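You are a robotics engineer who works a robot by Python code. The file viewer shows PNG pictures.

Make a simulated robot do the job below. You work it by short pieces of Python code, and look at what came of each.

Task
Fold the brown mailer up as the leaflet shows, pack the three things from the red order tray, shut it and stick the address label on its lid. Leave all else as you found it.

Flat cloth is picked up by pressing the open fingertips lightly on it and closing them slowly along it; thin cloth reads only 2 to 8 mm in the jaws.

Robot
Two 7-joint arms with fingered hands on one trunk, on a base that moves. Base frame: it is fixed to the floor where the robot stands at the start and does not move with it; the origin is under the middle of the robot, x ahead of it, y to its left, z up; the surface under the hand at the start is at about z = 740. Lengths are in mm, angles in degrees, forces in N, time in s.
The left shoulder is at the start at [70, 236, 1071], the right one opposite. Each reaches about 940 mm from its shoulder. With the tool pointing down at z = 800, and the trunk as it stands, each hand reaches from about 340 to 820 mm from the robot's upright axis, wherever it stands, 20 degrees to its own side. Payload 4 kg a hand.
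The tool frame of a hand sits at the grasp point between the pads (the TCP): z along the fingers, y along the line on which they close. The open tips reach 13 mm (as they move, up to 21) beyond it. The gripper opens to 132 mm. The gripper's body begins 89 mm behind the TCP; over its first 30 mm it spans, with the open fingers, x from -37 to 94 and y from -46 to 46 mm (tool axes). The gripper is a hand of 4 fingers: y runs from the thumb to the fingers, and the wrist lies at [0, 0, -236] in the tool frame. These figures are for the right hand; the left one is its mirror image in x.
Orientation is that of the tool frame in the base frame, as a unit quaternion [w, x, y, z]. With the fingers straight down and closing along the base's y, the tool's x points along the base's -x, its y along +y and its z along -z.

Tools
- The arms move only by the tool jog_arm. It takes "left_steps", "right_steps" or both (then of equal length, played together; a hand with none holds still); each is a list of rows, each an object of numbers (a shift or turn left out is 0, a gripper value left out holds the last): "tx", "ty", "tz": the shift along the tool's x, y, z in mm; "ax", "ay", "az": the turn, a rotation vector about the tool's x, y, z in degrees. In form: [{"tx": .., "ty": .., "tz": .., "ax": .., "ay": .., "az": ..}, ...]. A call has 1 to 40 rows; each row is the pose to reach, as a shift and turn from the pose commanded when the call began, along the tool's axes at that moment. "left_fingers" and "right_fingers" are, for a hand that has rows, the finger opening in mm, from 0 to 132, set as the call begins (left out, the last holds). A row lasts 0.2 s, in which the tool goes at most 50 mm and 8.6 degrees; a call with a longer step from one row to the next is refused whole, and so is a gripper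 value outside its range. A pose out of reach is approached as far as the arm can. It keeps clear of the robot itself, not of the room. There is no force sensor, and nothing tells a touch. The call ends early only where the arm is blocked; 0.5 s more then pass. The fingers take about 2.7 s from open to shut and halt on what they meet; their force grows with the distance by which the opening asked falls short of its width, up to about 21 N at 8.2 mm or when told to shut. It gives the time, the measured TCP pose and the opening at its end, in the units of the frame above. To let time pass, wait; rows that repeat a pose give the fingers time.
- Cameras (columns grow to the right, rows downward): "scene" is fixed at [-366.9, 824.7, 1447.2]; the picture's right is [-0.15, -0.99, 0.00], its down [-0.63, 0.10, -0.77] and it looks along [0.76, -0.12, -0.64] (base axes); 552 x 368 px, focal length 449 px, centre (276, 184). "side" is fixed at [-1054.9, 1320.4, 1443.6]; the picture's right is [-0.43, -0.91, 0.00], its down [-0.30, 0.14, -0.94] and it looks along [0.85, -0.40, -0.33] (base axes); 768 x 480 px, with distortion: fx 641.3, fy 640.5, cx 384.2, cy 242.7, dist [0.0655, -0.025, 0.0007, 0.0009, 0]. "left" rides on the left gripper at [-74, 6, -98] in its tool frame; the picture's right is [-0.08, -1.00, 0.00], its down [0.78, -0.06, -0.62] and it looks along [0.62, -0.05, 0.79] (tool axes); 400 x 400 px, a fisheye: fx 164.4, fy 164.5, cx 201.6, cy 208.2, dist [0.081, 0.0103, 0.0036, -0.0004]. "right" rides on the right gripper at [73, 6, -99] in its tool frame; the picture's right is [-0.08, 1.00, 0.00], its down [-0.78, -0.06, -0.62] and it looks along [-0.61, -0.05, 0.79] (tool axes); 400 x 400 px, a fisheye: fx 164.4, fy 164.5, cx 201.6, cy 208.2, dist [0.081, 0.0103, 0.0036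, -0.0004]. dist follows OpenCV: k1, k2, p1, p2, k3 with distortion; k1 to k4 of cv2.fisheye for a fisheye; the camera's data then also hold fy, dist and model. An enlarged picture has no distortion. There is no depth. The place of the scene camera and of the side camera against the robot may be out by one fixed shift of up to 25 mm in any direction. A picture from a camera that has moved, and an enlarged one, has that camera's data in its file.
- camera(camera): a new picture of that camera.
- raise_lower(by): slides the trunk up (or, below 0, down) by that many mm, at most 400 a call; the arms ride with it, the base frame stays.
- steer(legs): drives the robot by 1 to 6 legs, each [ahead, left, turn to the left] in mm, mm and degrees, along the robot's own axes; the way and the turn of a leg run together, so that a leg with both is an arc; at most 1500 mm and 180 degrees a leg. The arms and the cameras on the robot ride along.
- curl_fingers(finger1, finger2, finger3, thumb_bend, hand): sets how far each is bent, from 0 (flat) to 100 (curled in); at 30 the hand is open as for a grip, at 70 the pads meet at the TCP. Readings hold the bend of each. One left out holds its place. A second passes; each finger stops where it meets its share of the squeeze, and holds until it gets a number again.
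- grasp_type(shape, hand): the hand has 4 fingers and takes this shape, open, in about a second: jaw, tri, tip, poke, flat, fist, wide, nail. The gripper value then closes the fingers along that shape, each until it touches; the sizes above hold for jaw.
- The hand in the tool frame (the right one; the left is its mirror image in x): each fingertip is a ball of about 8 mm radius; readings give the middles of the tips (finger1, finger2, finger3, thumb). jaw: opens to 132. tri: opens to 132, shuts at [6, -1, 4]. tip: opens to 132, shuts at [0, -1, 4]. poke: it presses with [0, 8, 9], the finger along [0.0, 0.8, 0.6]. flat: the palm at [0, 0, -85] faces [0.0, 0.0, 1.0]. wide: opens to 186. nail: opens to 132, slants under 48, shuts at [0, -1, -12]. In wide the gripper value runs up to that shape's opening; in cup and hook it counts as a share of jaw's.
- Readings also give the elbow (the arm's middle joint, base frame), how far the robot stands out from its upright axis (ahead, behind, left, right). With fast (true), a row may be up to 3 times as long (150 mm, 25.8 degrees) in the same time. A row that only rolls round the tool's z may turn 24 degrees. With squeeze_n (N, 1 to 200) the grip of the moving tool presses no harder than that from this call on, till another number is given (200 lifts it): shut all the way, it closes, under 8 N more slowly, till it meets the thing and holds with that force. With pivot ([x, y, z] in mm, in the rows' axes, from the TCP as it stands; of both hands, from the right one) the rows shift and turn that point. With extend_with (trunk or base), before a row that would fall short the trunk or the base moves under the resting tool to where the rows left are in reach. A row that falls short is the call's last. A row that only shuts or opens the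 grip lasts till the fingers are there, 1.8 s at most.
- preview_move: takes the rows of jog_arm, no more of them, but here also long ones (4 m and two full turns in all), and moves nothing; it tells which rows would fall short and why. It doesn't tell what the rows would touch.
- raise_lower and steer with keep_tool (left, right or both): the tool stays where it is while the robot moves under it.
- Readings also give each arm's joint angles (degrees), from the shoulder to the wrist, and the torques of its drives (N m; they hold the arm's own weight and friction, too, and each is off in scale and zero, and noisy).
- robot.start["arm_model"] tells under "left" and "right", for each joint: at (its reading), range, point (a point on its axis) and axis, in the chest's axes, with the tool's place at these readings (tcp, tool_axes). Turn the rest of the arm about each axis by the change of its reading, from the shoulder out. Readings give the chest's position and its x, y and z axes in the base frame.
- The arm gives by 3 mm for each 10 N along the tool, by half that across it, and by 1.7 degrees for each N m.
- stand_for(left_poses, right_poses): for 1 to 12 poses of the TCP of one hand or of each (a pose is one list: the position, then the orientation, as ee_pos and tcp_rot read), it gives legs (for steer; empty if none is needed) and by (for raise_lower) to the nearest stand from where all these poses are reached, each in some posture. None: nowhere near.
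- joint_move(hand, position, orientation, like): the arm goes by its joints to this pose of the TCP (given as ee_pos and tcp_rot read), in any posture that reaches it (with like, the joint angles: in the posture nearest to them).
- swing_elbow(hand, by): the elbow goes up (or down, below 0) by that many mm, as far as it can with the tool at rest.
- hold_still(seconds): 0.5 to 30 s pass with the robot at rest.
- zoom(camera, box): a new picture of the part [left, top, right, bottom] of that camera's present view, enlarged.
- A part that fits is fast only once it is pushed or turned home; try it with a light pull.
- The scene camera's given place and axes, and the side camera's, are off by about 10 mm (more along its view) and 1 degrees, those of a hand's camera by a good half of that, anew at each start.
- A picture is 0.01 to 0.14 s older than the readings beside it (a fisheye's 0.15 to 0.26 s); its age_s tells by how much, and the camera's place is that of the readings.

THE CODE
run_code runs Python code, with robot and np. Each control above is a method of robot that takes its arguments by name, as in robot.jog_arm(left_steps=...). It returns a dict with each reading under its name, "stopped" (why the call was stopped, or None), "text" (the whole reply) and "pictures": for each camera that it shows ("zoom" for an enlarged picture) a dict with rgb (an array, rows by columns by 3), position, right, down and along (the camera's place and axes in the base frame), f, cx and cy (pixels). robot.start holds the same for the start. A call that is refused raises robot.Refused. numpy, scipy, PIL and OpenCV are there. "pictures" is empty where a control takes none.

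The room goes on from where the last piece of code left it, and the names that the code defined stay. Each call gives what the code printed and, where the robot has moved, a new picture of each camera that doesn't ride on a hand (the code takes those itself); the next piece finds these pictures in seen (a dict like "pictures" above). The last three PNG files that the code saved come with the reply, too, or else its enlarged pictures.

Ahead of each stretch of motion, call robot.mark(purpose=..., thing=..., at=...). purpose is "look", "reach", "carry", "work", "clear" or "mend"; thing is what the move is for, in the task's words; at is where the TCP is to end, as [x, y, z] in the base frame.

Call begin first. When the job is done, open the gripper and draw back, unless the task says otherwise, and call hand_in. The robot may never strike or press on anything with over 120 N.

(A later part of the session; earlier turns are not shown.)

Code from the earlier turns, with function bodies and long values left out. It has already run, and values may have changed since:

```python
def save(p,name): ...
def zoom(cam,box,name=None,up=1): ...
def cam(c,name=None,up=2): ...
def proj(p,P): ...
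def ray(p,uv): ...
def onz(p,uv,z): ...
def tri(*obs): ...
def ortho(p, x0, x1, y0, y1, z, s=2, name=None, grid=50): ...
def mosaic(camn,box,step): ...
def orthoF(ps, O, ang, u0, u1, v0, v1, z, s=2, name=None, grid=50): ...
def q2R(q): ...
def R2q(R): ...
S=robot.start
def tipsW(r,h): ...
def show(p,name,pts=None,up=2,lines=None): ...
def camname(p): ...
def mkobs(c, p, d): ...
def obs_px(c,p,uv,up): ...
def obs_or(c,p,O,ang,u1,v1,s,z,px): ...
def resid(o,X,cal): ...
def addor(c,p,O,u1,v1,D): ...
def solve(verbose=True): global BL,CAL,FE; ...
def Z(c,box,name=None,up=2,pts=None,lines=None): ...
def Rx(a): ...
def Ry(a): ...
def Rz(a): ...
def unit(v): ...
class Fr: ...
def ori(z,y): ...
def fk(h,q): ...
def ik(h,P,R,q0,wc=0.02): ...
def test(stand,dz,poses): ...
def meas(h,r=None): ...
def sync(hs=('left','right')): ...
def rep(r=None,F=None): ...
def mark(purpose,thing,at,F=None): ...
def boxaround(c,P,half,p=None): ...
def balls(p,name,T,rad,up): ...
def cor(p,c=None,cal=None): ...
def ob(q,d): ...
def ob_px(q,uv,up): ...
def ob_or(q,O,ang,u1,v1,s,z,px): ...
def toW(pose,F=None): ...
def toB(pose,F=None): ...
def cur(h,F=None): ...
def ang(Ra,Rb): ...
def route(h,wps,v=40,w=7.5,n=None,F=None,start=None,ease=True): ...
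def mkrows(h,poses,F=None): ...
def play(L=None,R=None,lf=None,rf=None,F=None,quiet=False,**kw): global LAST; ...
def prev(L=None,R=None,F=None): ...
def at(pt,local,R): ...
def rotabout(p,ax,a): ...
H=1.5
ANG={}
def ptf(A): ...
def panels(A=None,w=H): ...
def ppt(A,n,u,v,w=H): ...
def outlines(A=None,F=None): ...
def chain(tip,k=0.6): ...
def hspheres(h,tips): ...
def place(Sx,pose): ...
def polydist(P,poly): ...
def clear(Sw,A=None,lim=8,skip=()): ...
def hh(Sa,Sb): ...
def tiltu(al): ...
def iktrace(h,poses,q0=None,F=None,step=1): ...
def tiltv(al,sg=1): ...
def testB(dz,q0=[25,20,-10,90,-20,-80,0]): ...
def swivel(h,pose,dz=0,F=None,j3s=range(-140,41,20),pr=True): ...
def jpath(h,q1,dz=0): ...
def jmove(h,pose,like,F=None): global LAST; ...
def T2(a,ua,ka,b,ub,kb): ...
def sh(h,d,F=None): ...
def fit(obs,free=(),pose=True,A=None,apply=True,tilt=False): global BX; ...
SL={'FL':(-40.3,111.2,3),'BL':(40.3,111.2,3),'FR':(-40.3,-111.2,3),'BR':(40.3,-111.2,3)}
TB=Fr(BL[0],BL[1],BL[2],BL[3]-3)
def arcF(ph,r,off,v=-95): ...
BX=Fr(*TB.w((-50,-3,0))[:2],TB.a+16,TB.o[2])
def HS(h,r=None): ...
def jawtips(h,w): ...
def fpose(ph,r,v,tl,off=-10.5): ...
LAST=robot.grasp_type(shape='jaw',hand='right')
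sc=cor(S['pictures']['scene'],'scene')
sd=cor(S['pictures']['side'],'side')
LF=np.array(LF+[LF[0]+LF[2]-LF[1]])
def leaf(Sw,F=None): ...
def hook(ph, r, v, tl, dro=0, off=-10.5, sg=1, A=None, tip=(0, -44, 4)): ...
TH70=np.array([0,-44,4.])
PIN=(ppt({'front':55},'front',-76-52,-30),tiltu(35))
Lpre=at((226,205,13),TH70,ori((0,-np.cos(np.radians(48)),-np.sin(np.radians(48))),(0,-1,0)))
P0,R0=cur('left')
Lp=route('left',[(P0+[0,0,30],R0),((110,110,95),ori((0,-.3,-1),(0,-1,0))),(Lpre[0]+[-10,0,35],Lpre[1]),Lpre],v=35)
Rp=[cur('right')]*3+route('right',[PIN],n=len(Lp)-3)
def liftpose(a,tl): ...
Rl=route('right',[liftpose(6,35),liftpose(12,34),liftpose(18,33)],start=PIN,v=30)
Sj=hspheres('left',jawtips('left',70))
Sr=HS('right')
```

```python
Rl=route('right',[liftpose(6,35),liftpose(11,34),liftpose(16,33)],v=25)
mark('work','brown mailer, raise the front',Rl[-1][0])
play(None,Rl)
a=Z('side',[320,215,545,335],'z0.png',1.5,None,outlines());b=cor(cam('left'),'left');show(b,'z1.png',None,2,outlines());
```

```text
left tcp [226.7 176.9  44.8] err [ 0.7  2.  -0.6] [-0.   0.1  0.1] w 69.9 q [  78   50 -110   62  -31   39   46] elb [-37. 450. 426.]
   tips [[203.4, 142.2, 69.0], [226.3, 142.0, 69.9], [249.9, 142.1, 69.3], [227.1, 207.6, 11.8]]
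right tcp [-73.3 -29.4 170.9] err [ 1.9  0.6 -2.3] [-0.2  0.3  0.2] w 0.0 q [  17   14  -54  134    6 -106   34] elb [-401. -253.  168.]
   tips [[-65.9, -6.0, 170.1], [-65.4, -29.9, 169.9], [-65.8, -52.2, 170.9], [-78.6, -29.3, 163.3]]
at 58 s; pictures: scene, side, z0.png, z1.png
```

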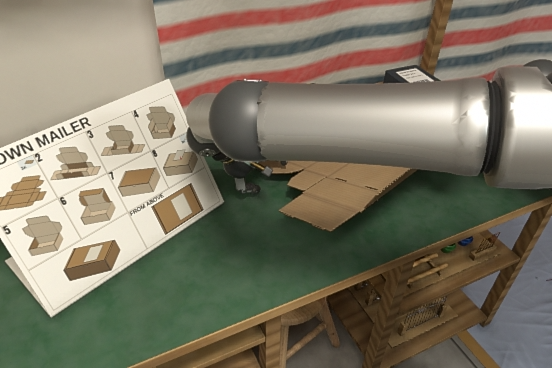

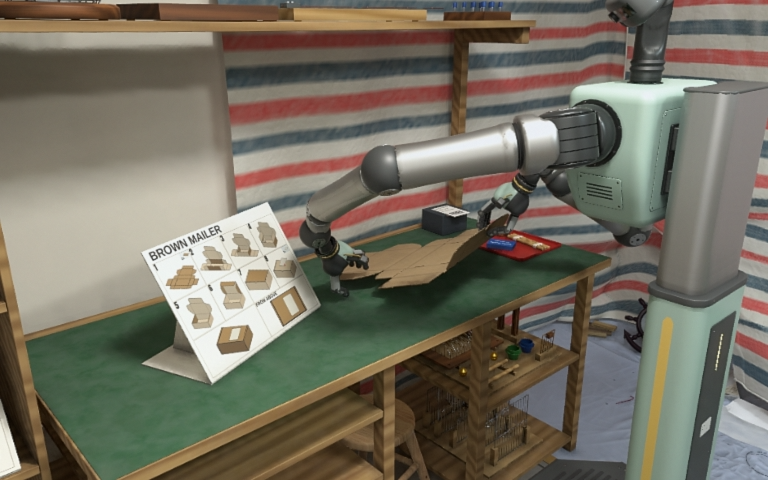

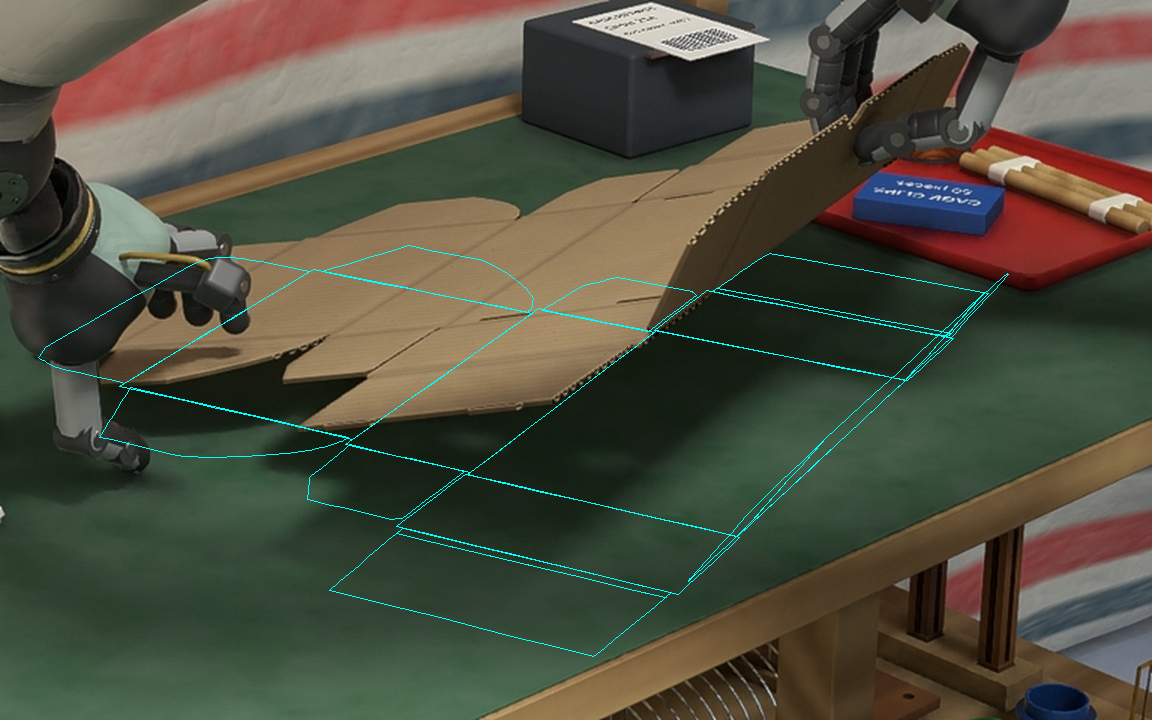

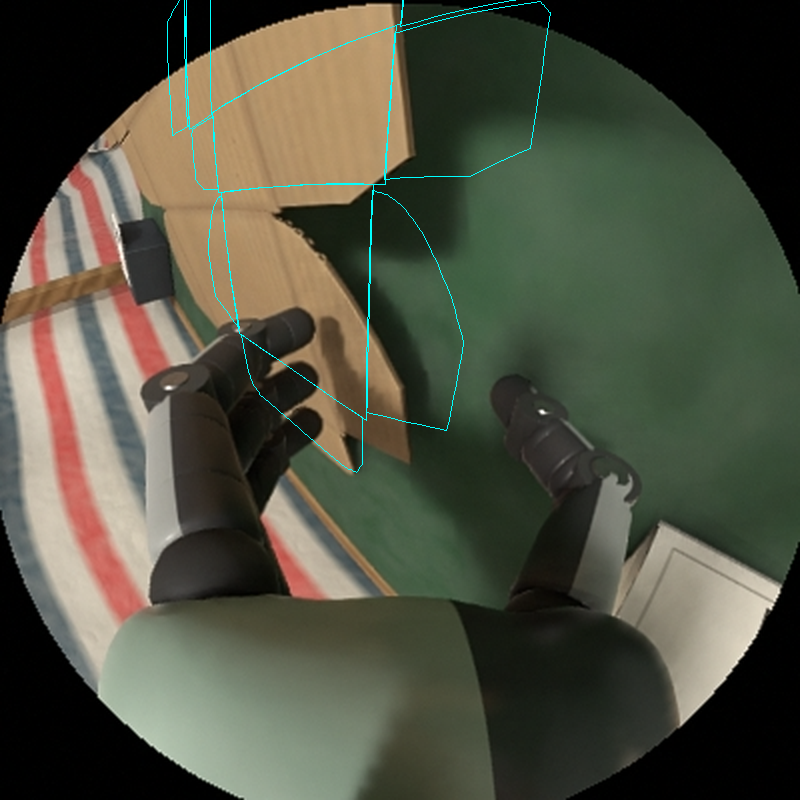

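```python
for n,u1,u2 in (('dust near',(166,381),(404,388)),('earB',(285,379),(413,156))):
    X,e=T2(a,u1,1.5,b,u2,2);print(n,BX.b(X).round(1),np.round(e,1))
BX0=BX
F,A_=fit([(a,(166,381),1.5,'dustL',(217,172,3)),(b,(404,388),2,'dustL',(217,172,3)),(b,(409,463),2,'dustL',(270,172,3)),(a,(285,379),1.5,'earBL',(132.8,186.3,3)),(b,(413,156),2,'earBL',(132.8,186.3,3)),(a,(302,427),1.5,'innerL',(70.3,271.4,3)),(a,(553,401),1.5,'innerL',(-70.3,271.4,3)),(a,(508,316),1.5,'base',SL['BL']),(a,(642,300),1.5,'base',SL['FL']),(a,(694,238),1.5,'earFL',(-132.8,186.3,1.5)),(a,(965,43),1.5,'earFR',(-132.8,-186.3,1.5)),(a,(399,202),1.5,'dustR',(270,-172,3))],['front','back','lid','sideL'],apply=False,tilt=True)
show(a,'z0.png',None,1.5,outlines(A_,F))
```

```text
dust near [225.7 172.6  42.8] [0.9 0.9]
earB [146.5 186.2  64.8] [0.9 0.9]
res [0.7 1.6 1.3 1.3 1.1 1.  1.2 0.6 2.7 2.7 0.7 0.3]
box in table frame [-29.6  -0.4 101.2] 18.03 [-0. 18.] {'front': 50.2, 'back': 0.6, 'lid': 2.9, 'sideL': -0.2}
at 58 s; pictures: z0.png
```

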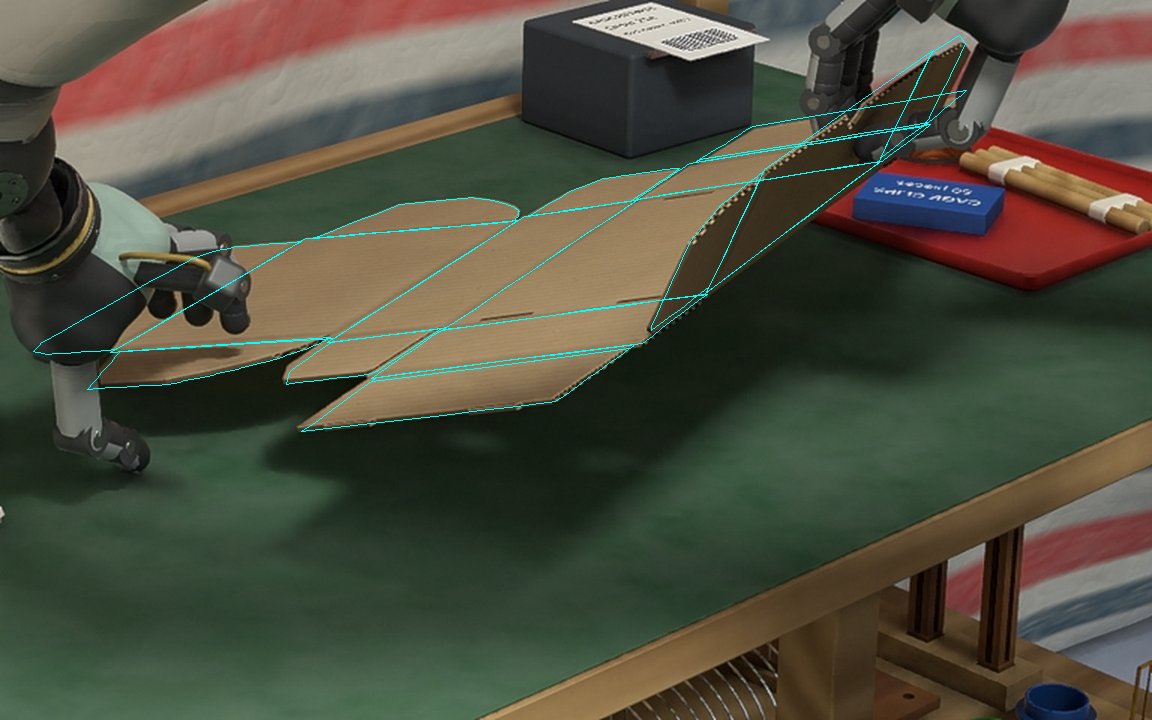

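```python
def pitchL(p): return ori((0,-np.cos(np.radians(p)),-np.sin(np.radians(p))),(0,-np.sin(np.radians(p)),np.cos(np.radians(p))))
Sj=HS('left')
Lin=[at((222,170,15),TH70,pitchL(38)),at((218,125,17),TH70,pitchL(27))]
for x in Lin:
    Sw=place(Sj,x);S2=Sw.copy();S2[:,:3]=F.b(BX.w(Sw[:,:3]));c_=clear(S2,A_);c_.pop('table',None);print(c_,clear(Sw,{})['table'] if 'table' in clear(Sw,{}) else None,leaf(Sw))
# holder candidates for the right hand
for w_ in (0,20):
  for u,tl in ((-15,15),(-25,15),(-15,22)):
    Sr0=hspheres('right',jawtips('right',w_));tip=jawtips('right',w_)[3]
    x=at((u,0,12),tip,tiltu(tl));Sr=place(Sr0,x)
    print(w_,u,tl,clear(Sr,{'front':55,'back':100}),[ (ph,clear(Sr,{'front':55,'back':ph},lim=3,skip=('base','front'))) for ph in (110,118)])
```

```text
{} ('thtip', 5.3) 51
{'dustL': ('th', 2.3)} ('th', 4.6) 58
0 -15 15 {'base': ('thtip', -0.0), 'table': ('thtip', 3.0)} [(110, {'table': ('thtip', 3.0)}), (118, {'lid': ('body', -6.4), 'tuck': ('wrist', -36.3), 'table': ('thtip', 3.0)})]
0 -25 15 {'base': ('thtip', -0.0), 'table': ('thtip', 3.0)} [(110, {'table': ('thtip', 3.0)}), (118, {'lid': ('body', 2.4), 'tuck': ('wrist', -27.5), 'table': ('thtip', 3.0)})]
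0 -15 22 {'base': ('thtip', -0.0), 'table': ('thtip', 3.0)} [(110, {'table': ('thtip', 3.0)}), (118, {'tuck': ('wrist', -7.6), 'table': ('thtip', 3.0)})]
20 -15 15 {'base': ('thtip', 0.1), 'table': ('thtip', 3.1)} [(110, {'back': ('f1', 1.5), 'lid': ('f1', 0.5), 'tuck': ('wrist', -6.9)}), (118, {'back': ('f1', -6.0), 'lid': ('body', -16.2), 'tuck': ('wrist', -46.1)})]
20 -25 15 {'base': ('thtip', 0.1), 'table': ('thtip', 3.1)} [(110, {'tuck': ('wrist', 2.5)}), (118, {'back': ('f1', 2.7), 'lid': ('body', -7.3), 'tuck': ('wrist', -37.2)})]
20 -15 22 {'base': ('thtip', 0.1), 'table': ('thtip', 3.1)} [(110, {}), (118, {'back': ('f1', -0.1), 'lid': ('f1', -6.7), 'tuck': ('wrist', -17.6)})]
at 58 s; pictures: none, as the robot has not moved
```

```python
Lp=route('left',Lin,v=22,w=6)
mark('reach','brown mailer, under the lid',Lp[-1][0])
Rd=[cur('right')]*(len(Lp)-1)+route('right',[liftpose(11,34),liftpose(6,35),(PIN[0]+[-2,0,-1],PIN[1])],v=28)
play(Lp,Rd)
a=Z('side',[320,215,545,335],'z0.png',1.5,None,outlines());b=cor(cam('left'),'left');show(b,'z1.png',None,2);
```

```text
left tcp [219.5 108.8  58.6] err [1.5 0.2 0.6] [-0.2  0.   0.2] w 69.7 q [ 63  48 -95  58 -17  50  49] elb [-55. 442. 371.]
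   tips [[196.2, 85.1, 93.7], [219.1, 85.3, 94.6], [242.7, 85.2, 94.1], [219.9, 125.4, 16.8]]
right tcp [-108.9  -30.4   44.4] err [-1.  -0.4  1.4] [-0.2 -0.  -0.2] w 0.0 q [ 27  32 -81 127   0 -84  66] elb [-401. -352.  214.]
   tips [[-100.1, -6.9, 44.1], [-102.1, -30.5, 43.0], [-101.7, -53.8, 43.6], [-113.8, -30.2, 36.6]]
at 61 s; pictures: scene, side, z0.png, z1.png
```

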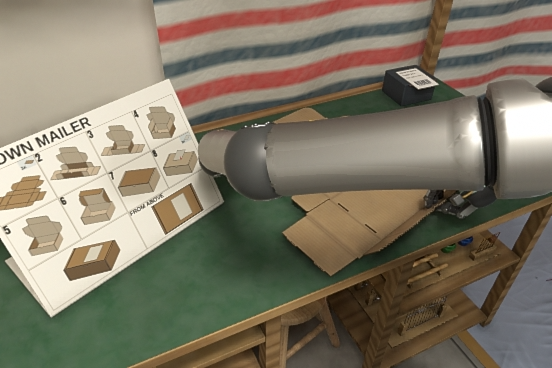

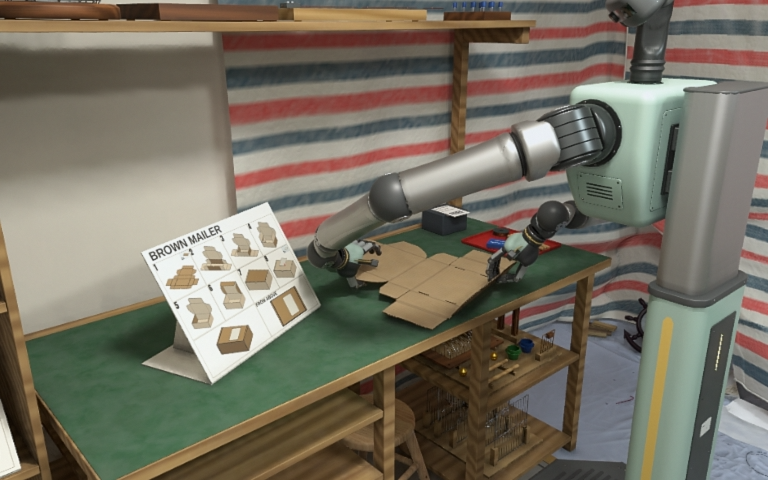

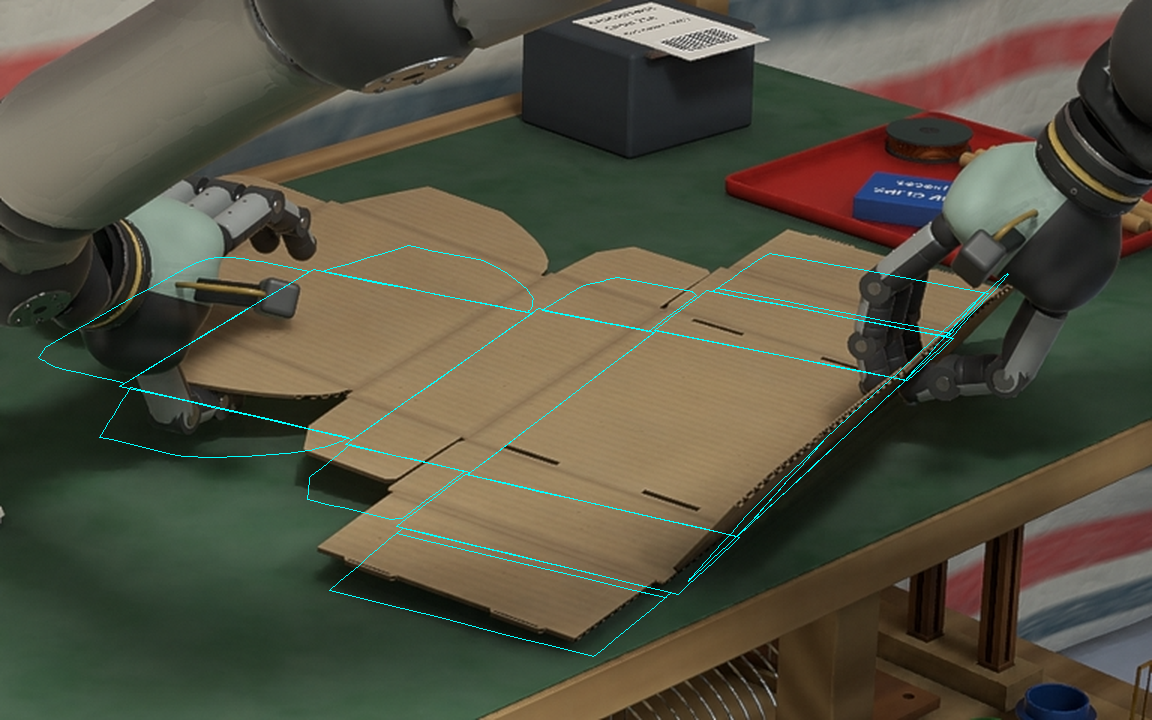

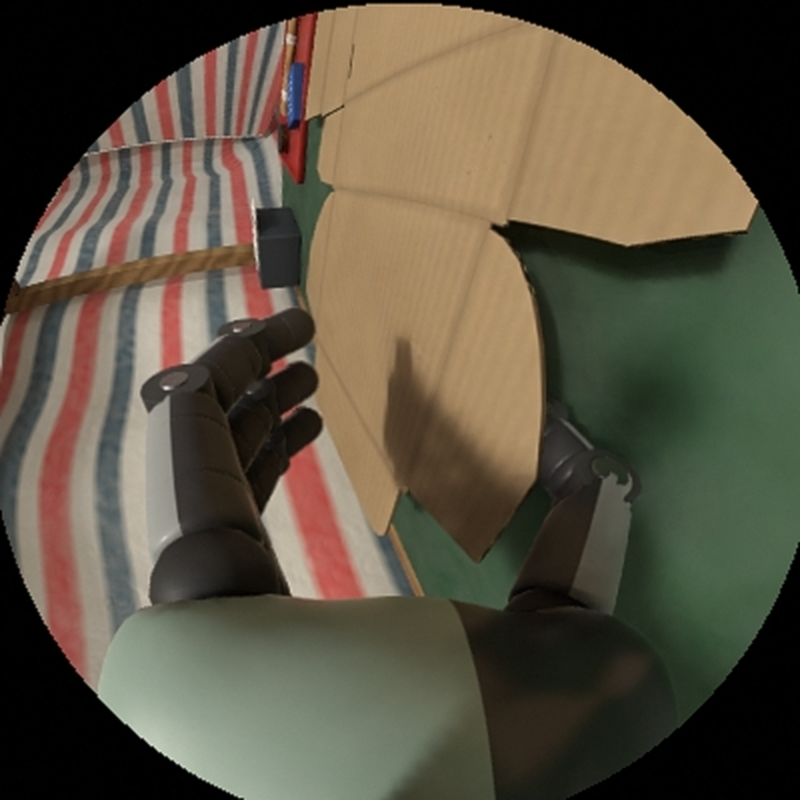

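```python
F,A_=fit([(a,(532,454),1.5,'base',SL['BL']),(a,(670,500),1.5,'base',SL['FL']),(a,(718,327),1.5,'base',SL['BR']),(a,(318,548),1.5,'innerL',(70.3,271.4,3)),(a,(576,636),1.5,'innerL',(-70.3,271.4,3)),(a,(788,230),1.5,'innerR',(70.3,-271.4,3)),(a,(428,187),1.5,'dustR',(270,-172,3)),(b,(480,559),2,'dustL',(270,172,3)),(a,(303,447),1.5,'earBL',(132.8,186.3,3)),(b,(747,231),2,'earBL',(132.8,186.3,3))],['back','dustL'],apply=False,tilt=True)
print(BX.b(F.w((-76,0,0))))
P0=F.w((-76,0,0));BX=Fr(*(P0+Rz(F.a)@[76,0,0])[:2],F.a,TB.o[2]);print(TB.b(BX.o),BX.a-TB.a)
Pp,Rp_=cur('right');T20=np.array([0,-19.5,4.])
HR=at((-20,0,6),T20,tiltu(22))
Rp=[(Pp,Rp_)]*2+route('right',[(Pp+[-20,5,36],tiltu(32)),(Pp+[10,20,52],tiltu(26)),(HR[0]+[-8,0,40],tiltu(22)),(HR[0]+[0,0,8],tiltu(22)),HR],v=20)
Sr0=hspheres('right',jawtips('right',20));print([clear(place(Sr0,x),{'front':55},lim=2) for x in Rp])
```

```text
res [0.2 0.6 1.8 0.3 1.1 1.4 0.1 1.2 1.  1.2]
box in table frame [-46.7  -6.8   9.2] 16.18 [ 0.5 -4.5] {'back': 1.8, 'dustL': 2.8}
[-75.27   0.48   3.29]
[-46.46  -6.71   0.  ] 16.176371694360682
[{}, {}, {}, {}, {}, {}, {}, {}, {}, {}, {}, {}, {}, {'base': ('thtip', 1.6)}, {'base': ('thtip', -5.9), 'table': ('thtip', -2.9)}]
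at 61 s; pictures: none, as the robot has not moved
```

```python
HR=at((-20,0,5),T20,tiltu(22));Rp[-1]=HR
mark('reach','brown mailer, base',HR[0])
play(None,Rp,rf=20);print(LAST['right_fingertips'],LAST['right_joint torques'])
a=Z('side',[320,215,545,335],'z0.png',1.5,None,outlines({'front':55,'back':12}));b=cor(cam('left'),'left');show(b,'z1.png',None,2);
```

```text
left tcp [214.1 118.4  58.8] err [0.8 0.1 0.8] [-0.2  0.   0.2] w 70.2 q [ 63  47 -95  58 -17  50  49] elb [-69. 441. 372.]
   tips [[191.7, 94.0, 93.9], [214.5, 94.9, 94.8], [238.1, 95.7, 94.3], [214.1, 135.3, 16.7]]
right tcp [-4.8  0.  19.8] err [-1.4  0.   3.8] [0.1 0.1 0.2] w 20.2 q [ 14   3 -50 102   7 -90  27] elb [-387. -193.  157.]
   tips [[14.1, 23.2, 21.1], [14.0, -0.7, 21.5], [13.1, -22.9, 20.9], [-18.8, -0.2, 11.9]]
[[23.1, 18.1, 5.9], [-0.8, 18.0, 5.5], [-23.0, 16.9, 5.6], [-0.2, -16.0, 2.1]] [7.1, -3.76, 1.16, 3.94, 0.27, 0.77, -0.05]
at 66 s; pictures: scene, side, z0.png, z1.png
```

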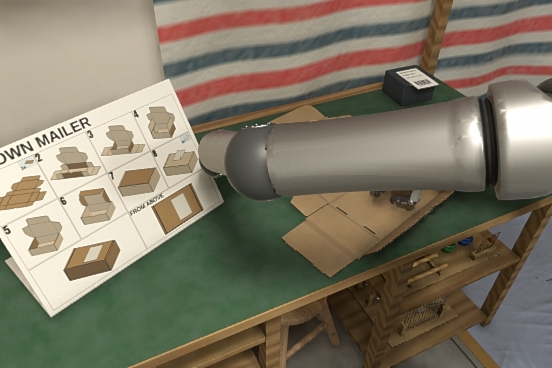

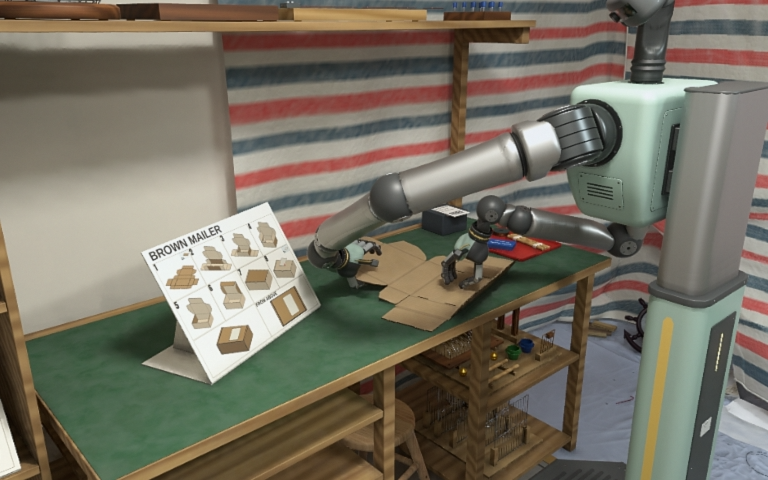

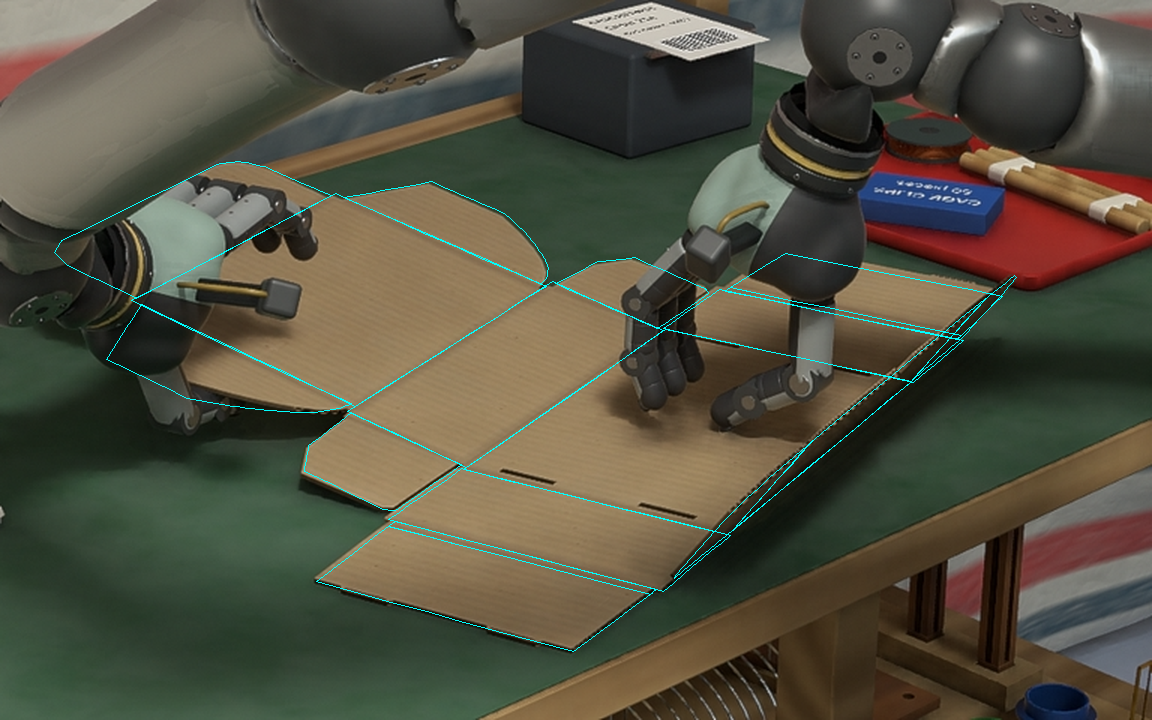

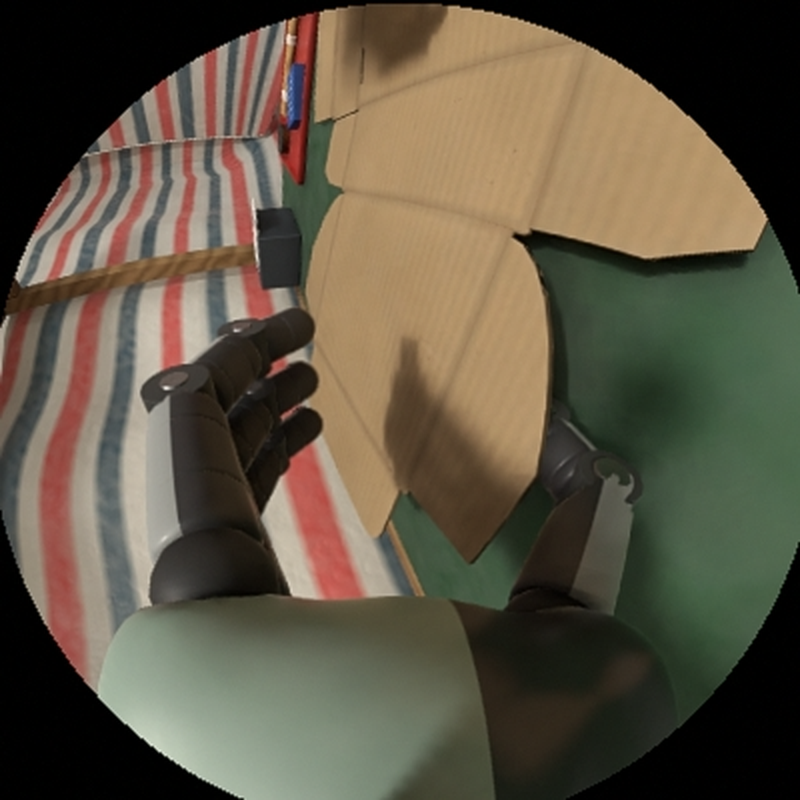

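```python
T30=np.array([0,-24.5,4.]);Sj=hspheres('left',jawtips('left',30));Sr=place(HS('right'),toB(meas('right')))
key=[(26,140,116,14,-8),(45,140,100,3,-10),(75,140,100,0,-12),(100,138,100,0,-15),(113,136,100,0,-18)]
for k in key:
    x=hook(*k,tip=T30);Sw=place(Sj,x);A={'back':k[0],'front':55};print(k,clear(Sw,A),leaf(Sw),hh(Sw,Sr),clear(Sr,A,skip=('base',)))
Lp=route('left',[hook(*k,tip=T30) for k in key],v=26,w=7)
Lb=route('left',[hook(*k,tip=T30) for k in ((100,138,100,0,-15),(75,140,100,0,-12),(54,140,100,2,-10))],v=32,w=8,start=Lp[-1])
prev(Lp+Lb);print(len(Lp),len(Lb))
```

```text
(26, 140, 116, 14, -8) {'lid': ('thtip', 3.3), 'dustL': ('thtip', 0.0)} 62 ('tip1', 'f1', 150.8) {'table': ('thtip', 3.0)}
(45, 140, 100, 3, -10) {'lid': ('thtip', 0.0), 'dustL': ('thtip', 1.8)} 76 ('tip1', 'f1', 124.2) {'table': ('thtip', 3.0)}
(75, 140, 100, 0, -12) {'lid': ('thtip', -0.0), 'dustL': ('thtip', 1.8)} 139 ('f1', 'cam', 75.1) {'table': ('thtip', 3.0)}
(100, 138, 100, 0, -15) {'lid': ('thtip', -0.0), 'dustL': ('thtip', 1.8)} 192 ('f1', 'cam', 24.1) {'table': ('thtip', 3.0)}
(113, 136, 100, 0, -18) {'lid': ('thtip', -0.0), 'dustL': ('thtip', 1.8)} 212 ('f2', 'cam', 5.2) {'table': ('thtip', 3.0)}
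every row is in reach
left fingertips at the last pose, as now bent (base frame): [[397.0, 580.0, 883.0], [411.0, 589.0, 899.0], [426.0, 598.0, 914.0], [460.0, 627.0, 835.0]]
17 8
at 66 s; pictures: scene, side
```

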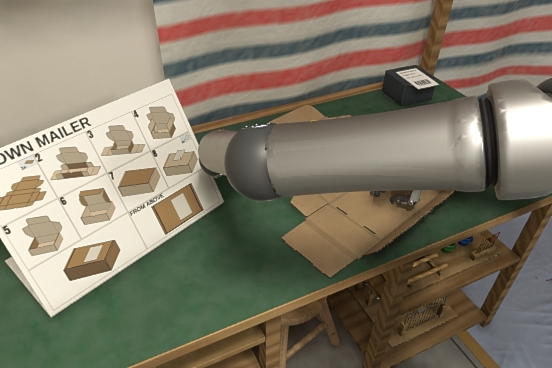

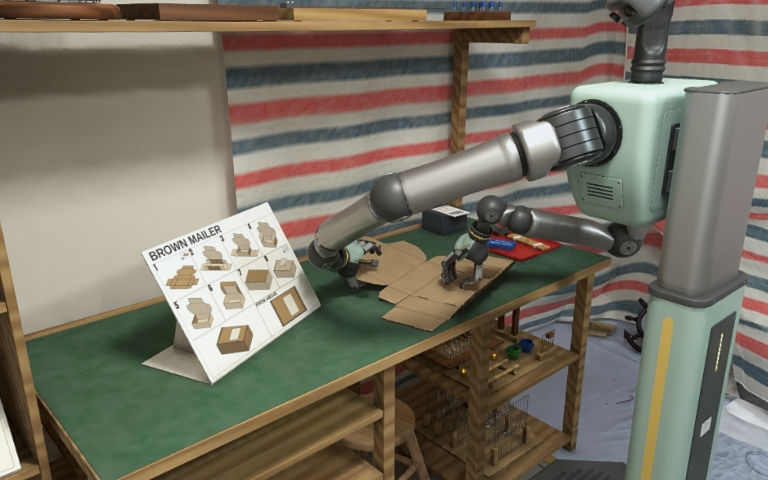

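```python
key[-1]=(109,137,100,0,-17)
Lp=route('left',[hook(*k,tip=T30) for k in key],v=26,w=7)
mark('work','brown mailer, back wall',Lp[-1][0])
play(Lp,route('right',[sh('right',(0,0,-3))],n=2),lf=30);print(LAST['left_joint torques'],LAST['left_fingertips'])
a=Z('side',[340,160,560,335],'z0.png',1.5,None,outlines({'front':55,'back':109}));c=Z('scene',[270,30,520,290],'z1.png',2,None,outlines({'front':55,'back':109}));
```

```text
left tcp [ 14.8 104.5 134.2] err [-2.   0.5  0.6] [-0.2  0.3 -0. ] w 30.8 q [  51   66 -106   96   29   47  -30] elb [-149.  536.  375.]
   tips [[-7.5, 99.2, 110.8], [-8.4, 99.2, 133.3], [-8.5, 98.9, 157.6], [39.7, 101.6, 134.4]]
right tcp [-2.4  0.2 20.4] err [1.  0.2 7.4] [-0.  -0.2  0.1] w 20.4 q [ 14   2 -49 101   7 -90  27] elb [-385. -191.  155.]
   tips [[16.6, 23.4, 21.8], [16.4, -0.5, 22.2], [15.4, -22.7, 21.7], [-17.3, 0.7, 10.7]]
[14.45, 7.14, 4.33, 3.62, 1.28, 0.63, 0.07] [[-22.8, 23.0, 5.3], [-0.3, 23.2, 5.3], [24.0, 22.6, 5.7], [-0.6, -24.9, 2.9]]
at 70 s; pictures: scene, side, z0.png, z1.png
```

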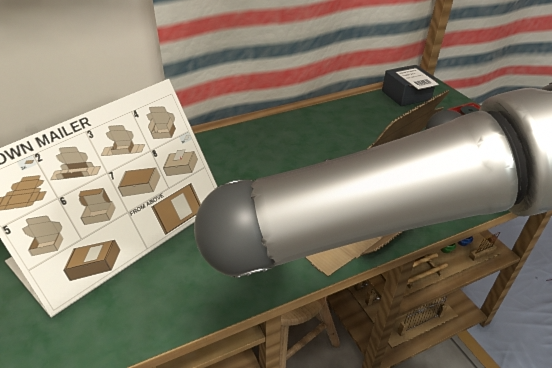

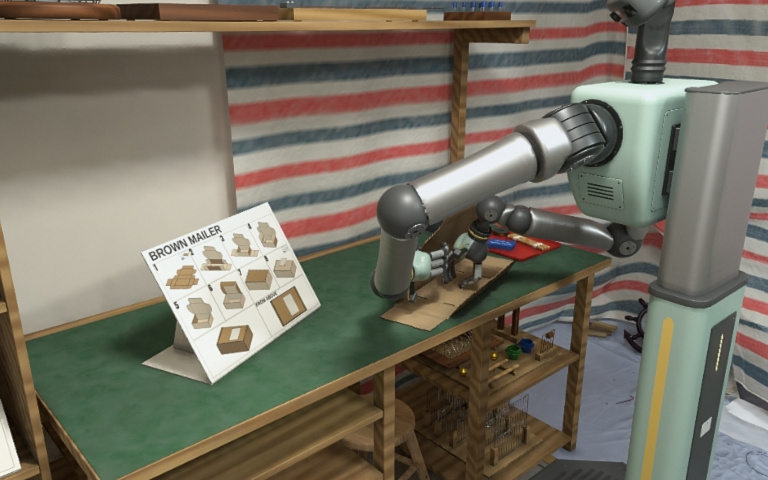

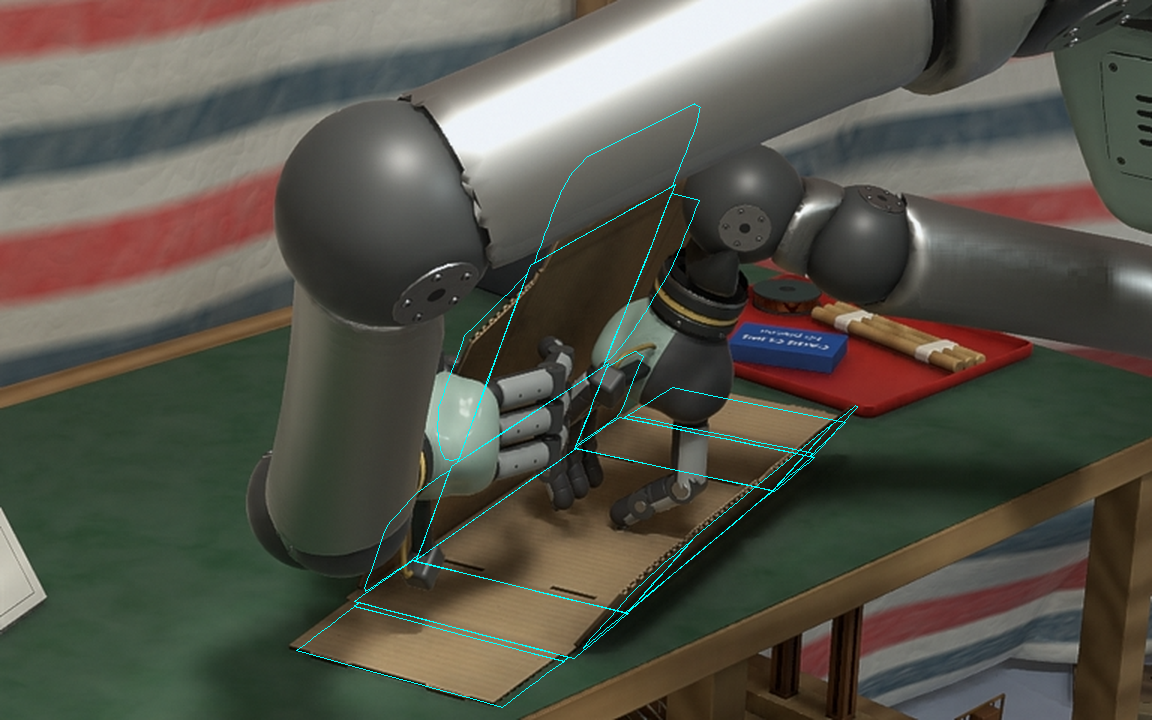

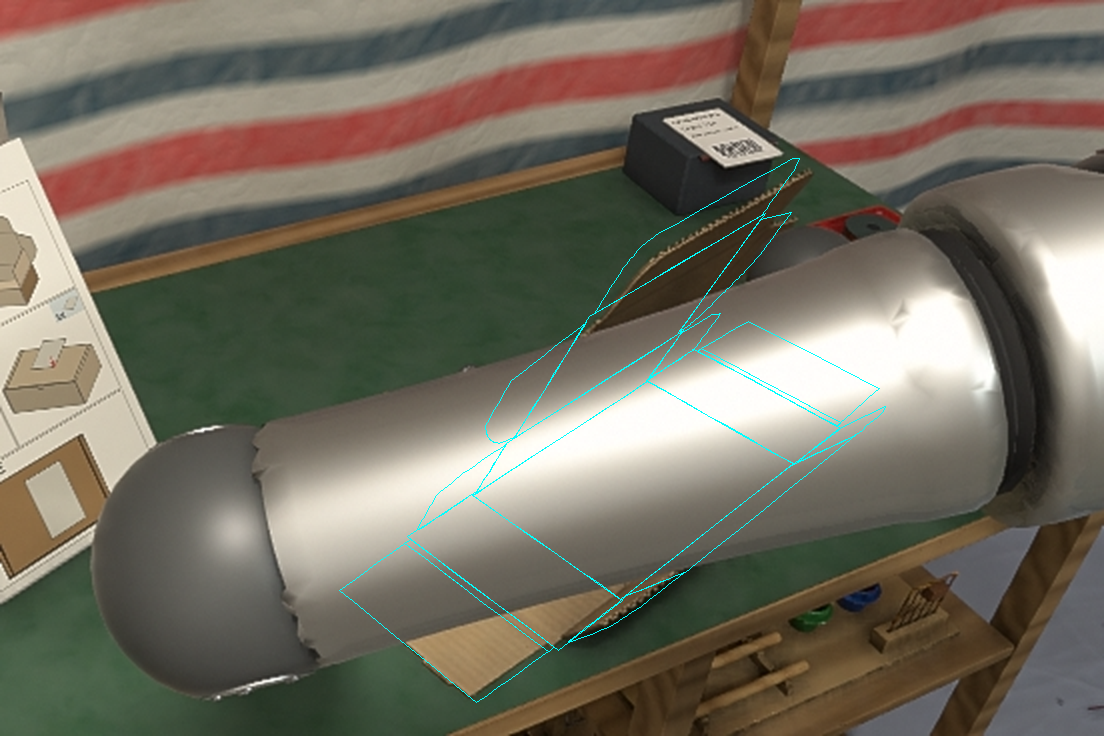

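```python
Lb=route('left',[hook(*k,tip=T30) for k in ((75,140,100,0,-12),(46,140,100,3,-10))],v=32,w=8)
mark('work','brown mailer, back wall',Lb[-1][0])
play(Lb,None)
a=Z('side',[320,160,560,335],'z0.png',1.5,None,outlines({'front':55,'back':46}));b=cor(cam('left'),'left');show(b,'z1.png',None,2,outlines({'front':55,'back':46}));
```

```text
left tcp [166.3 102.8 115.2] err [-0.   0.1  0.4] [-0.1 -0.2  0.1] w 30.9 q [ 48  51 -85  64  12  60  27] elb [-108.  465.  329.]
   tips [[134.5, 96.3, 120.1], [152.5, 96.3, 133.6], [172.5, 96.0, 147.4], [180.5, 101.2, 94.7]]
right tcp [-2.7  0.3 20.6] err [0.7 0.3 7.6] [ 0.1 -0.1  0.1] w 19.1 q [ 14   2 -49 101   7 -90  27] elb [-387. -194.  156.]
   tips [[16.3, 23.5, 22.0], [16.1, -0.4, 22.3], [15.1, -22.6, 21.8], [-17.6, 0.8, 10.9]]
at 73 s; pictures: scene, side, z0.png, z1.png
```

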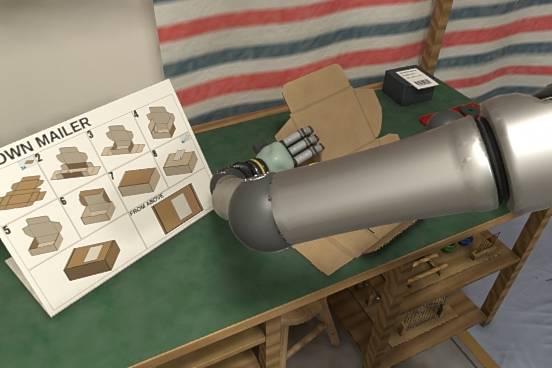

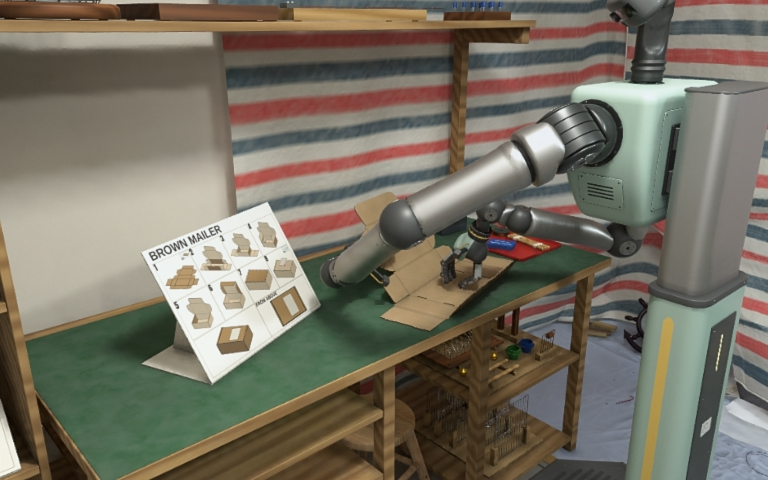

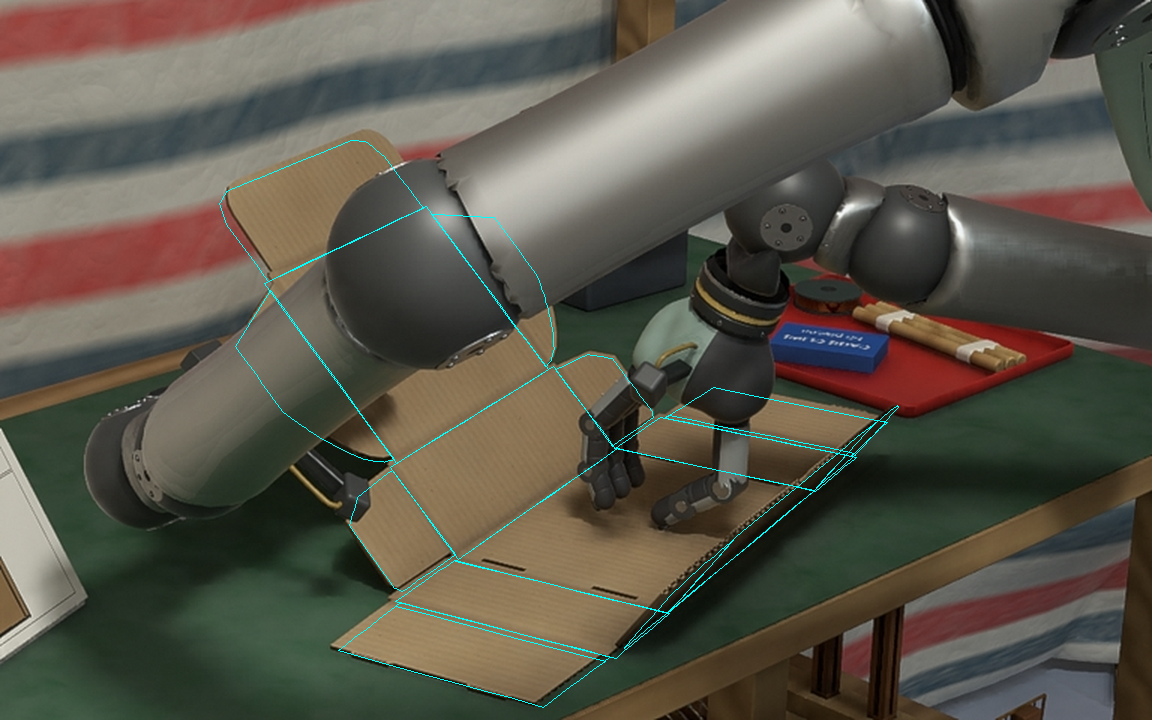

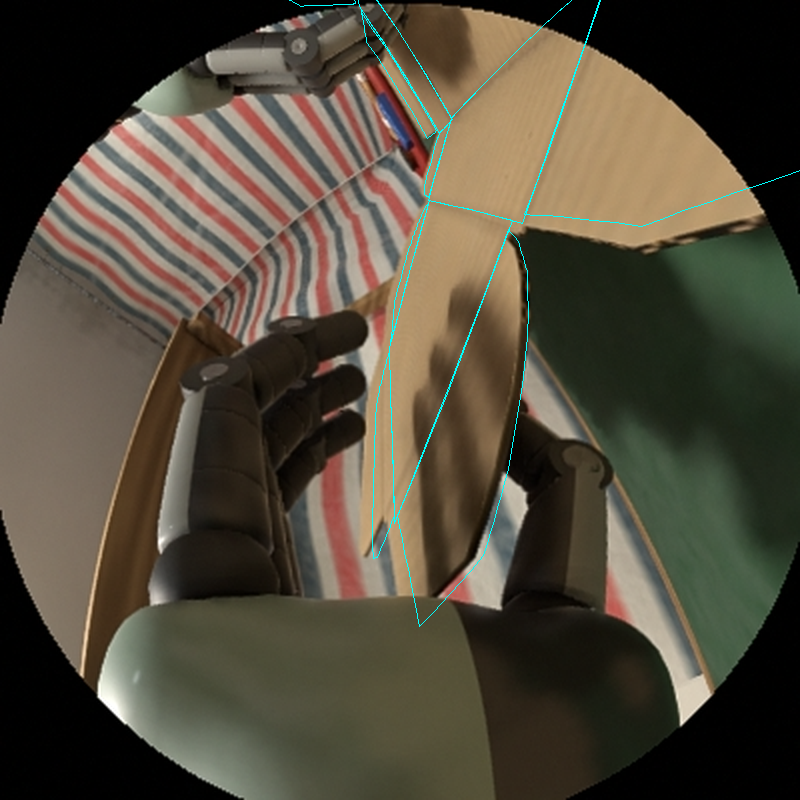

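```python
ANG['back']=46
fit([(a,(503,565),1.5,'base',SL['BL']),(a,(614,592),1.5,'base',SL['FL']),(a,(331,647),1.5,'innerL',(70.3,271.4,3)),(a,(537,702),1.5,'innerL',(-70.3,271.4,3)),(a,(349,521),1.5,'earBL',(132.8,186.3,3)),(a,(593,351),1.5,'earBR',(132.8,-186.3,3)),(a,(630,622),1.5,'earFL',(-132.8,186.3,1.5)),(a,(893,404),1.5,'earFR',(-132.8,-186.3,1.5)),(a,(273,279),1.5,'lid',(300,107,3))],['front','back','lid']);
T132=np.array([0,-75,4.]);S132=hspheres('left',jawtips('left',132))
def push2(ph,dl,r,v,p,roll,yaw,tip=T132):
    return at(ppt({'back':ph,'lid':dl},'lid',76+r,v,H-10.5),tip,Rz(-yaw)@Ry(-roll)@pitchL(p))
key2=[(46,1,160,100,3,28,0),(70,4,180,100,8,12,3),(95,9,182,100,12,0,8),(115,11,175,100,25,0,8),(135,9,145,98,42,0,5),(150,6,118,96,52,0,0),(161,4,102,95,56,0,0)]
RW=Rx(16)@tiltu(3.5);T96=np.array([0,-57.5,4.])
HW=at((-57,-243,2),T96,RW);Sr96=hspheres('right',jawtips('right',96));SrW=place(Sr96,(HW[0]+[0,0,9],RW));print(SrW[SrW[:,4]>=10].round(1))
for k in key2:
    x=push2(*k);Sw=place(S132,x);A={'back':k[0],'lid':k[1],'front':55};print(k,clear(Sw,A),leaf(Sw),hh(Sw,SrW),clear(SrW,A,skip=('innerR','spineR')))
print([ (ph,clear(SrW,{'back':ph,'lid':8},skip=('innerR','spineR'))) for ph in (105,120,128,142)])
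Pp,Rp_=cur('right')
Rp=route('right',[(Pp+[0,0,35],Rp_),((-5,-120,65),Rx(8)@tiltu(16)),(HW[0]+[0,0,45],RW),(HW[0]+[0,0,12],RW),HW],v=32)
prev(route('left',[push2(*k) for k in key2],v=30),Rp);iktrace('right',Rp,step=4)
```

```text
res [ 4.3  3.8  3.4  3.6  5.6  9.7 22.6  5.   6.2]
box in table frame [-42.1   0.1   0. ] 16.44  {'front': 55.3, 'back': 48.2, 'lid': 2.6}
[[  56.4 -222.5   23.     8.    10. ]
 [  56.4 -244.6   16.7    8.    11. ]
 [  56.4 -266.7   10.4    8.    12. ]
 [ -57.  -243.    11.     9.    13. ]]
(46, 1, 160, 100, 3, 28, 0) {'lid': ('th', -1.9), 'dustL': ('th', -12.1)} 110 ('tip1', 'cam', 293.2) {'table': ('thtip', 2.0)}
(70, 4, 180, 100, 8, 12, 3) {'lid': ('th', -1.1), 'dustL': ('th', -9.7)} 173 ('thtip', 'cam', 304.3) {'table': ('thtip', 2.0)}
(95, 9, 182, 100, 12, 0, 8) {'lid': ('thtip', -0.1), 'dustL': ('th', 1.2)} 228 ('thtip', 'cam', 278.9) {'table': ('thtip', 2.0)}
(115, 11, 175, 100, 25, 0, 8) {'lid': ('thtip', -0.2), 'dustL': ('thtip', 1.4)} 297 ('tip3', 'cam', 247.1) {'table': ('thtip', 2.0)}
(135, 9, 145, 98, 42, 0, 5) {'lid': ('thtip', -0.3), 'dustL': ('thtip', 2.4)} 328 ('tip3', 'cam', 180.3) {'table': ('thtip', 2.0)}
(150, 6, 118, 96, 52, 0, 0) {'lid': ('thtip', -0.3), 'dustL': ('thtip', 3.7)} 319 ('tip3', 'cam', 151.2) {'table': ('thtip', 2.0)}
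(161, 4, 102, 95, 56, 0, 0) {'lid': ('thtip', -0.2), 'dustL': ('thtip', 4.4)} 311 ('tip3', 'cam', 145.3) {'table': ('thtip', 2.0)}
[(105, {'table': ('thtip', 2.0)}), (120, {'table': ('thtip', 2.0)}), (128, {'table': ('thtip', 2.0)}), (142, {'table': ('thtip', 2.0)})]
every row is in reach
left fingertips at the last pose, as now bent (base frame): [[323.0, 439.0, 839.0], [343.0, 451.0, 839.0], [362.0, 464.0, 839.0], [320.0, 486.0, 814.0]]
right fingertips at the last pose, as now bent (base frame): [[502.0, 275.0, 754.0], [514.0, 256.0, 747.0], [526.0, 238.0, 741.0], [484.0, 237.0, 747.0]]
0 e0.0 m23 [ 16   2 -53 100  13 -92  24] [-381. -204.  155.]
4 e0.0 m14 [  13   -1  -35  106   34 -101  -13] [-390. -190.  152.]
8 e0.0 m1 [  21   -5   -6   93   31 -114  -37] [-342. -199.  171.]
11 e0.0 m6 [  21   -6   -3   84   34 -109  -44] [-337. -192.  174.]
at 73 s; pictures: scene, side
```

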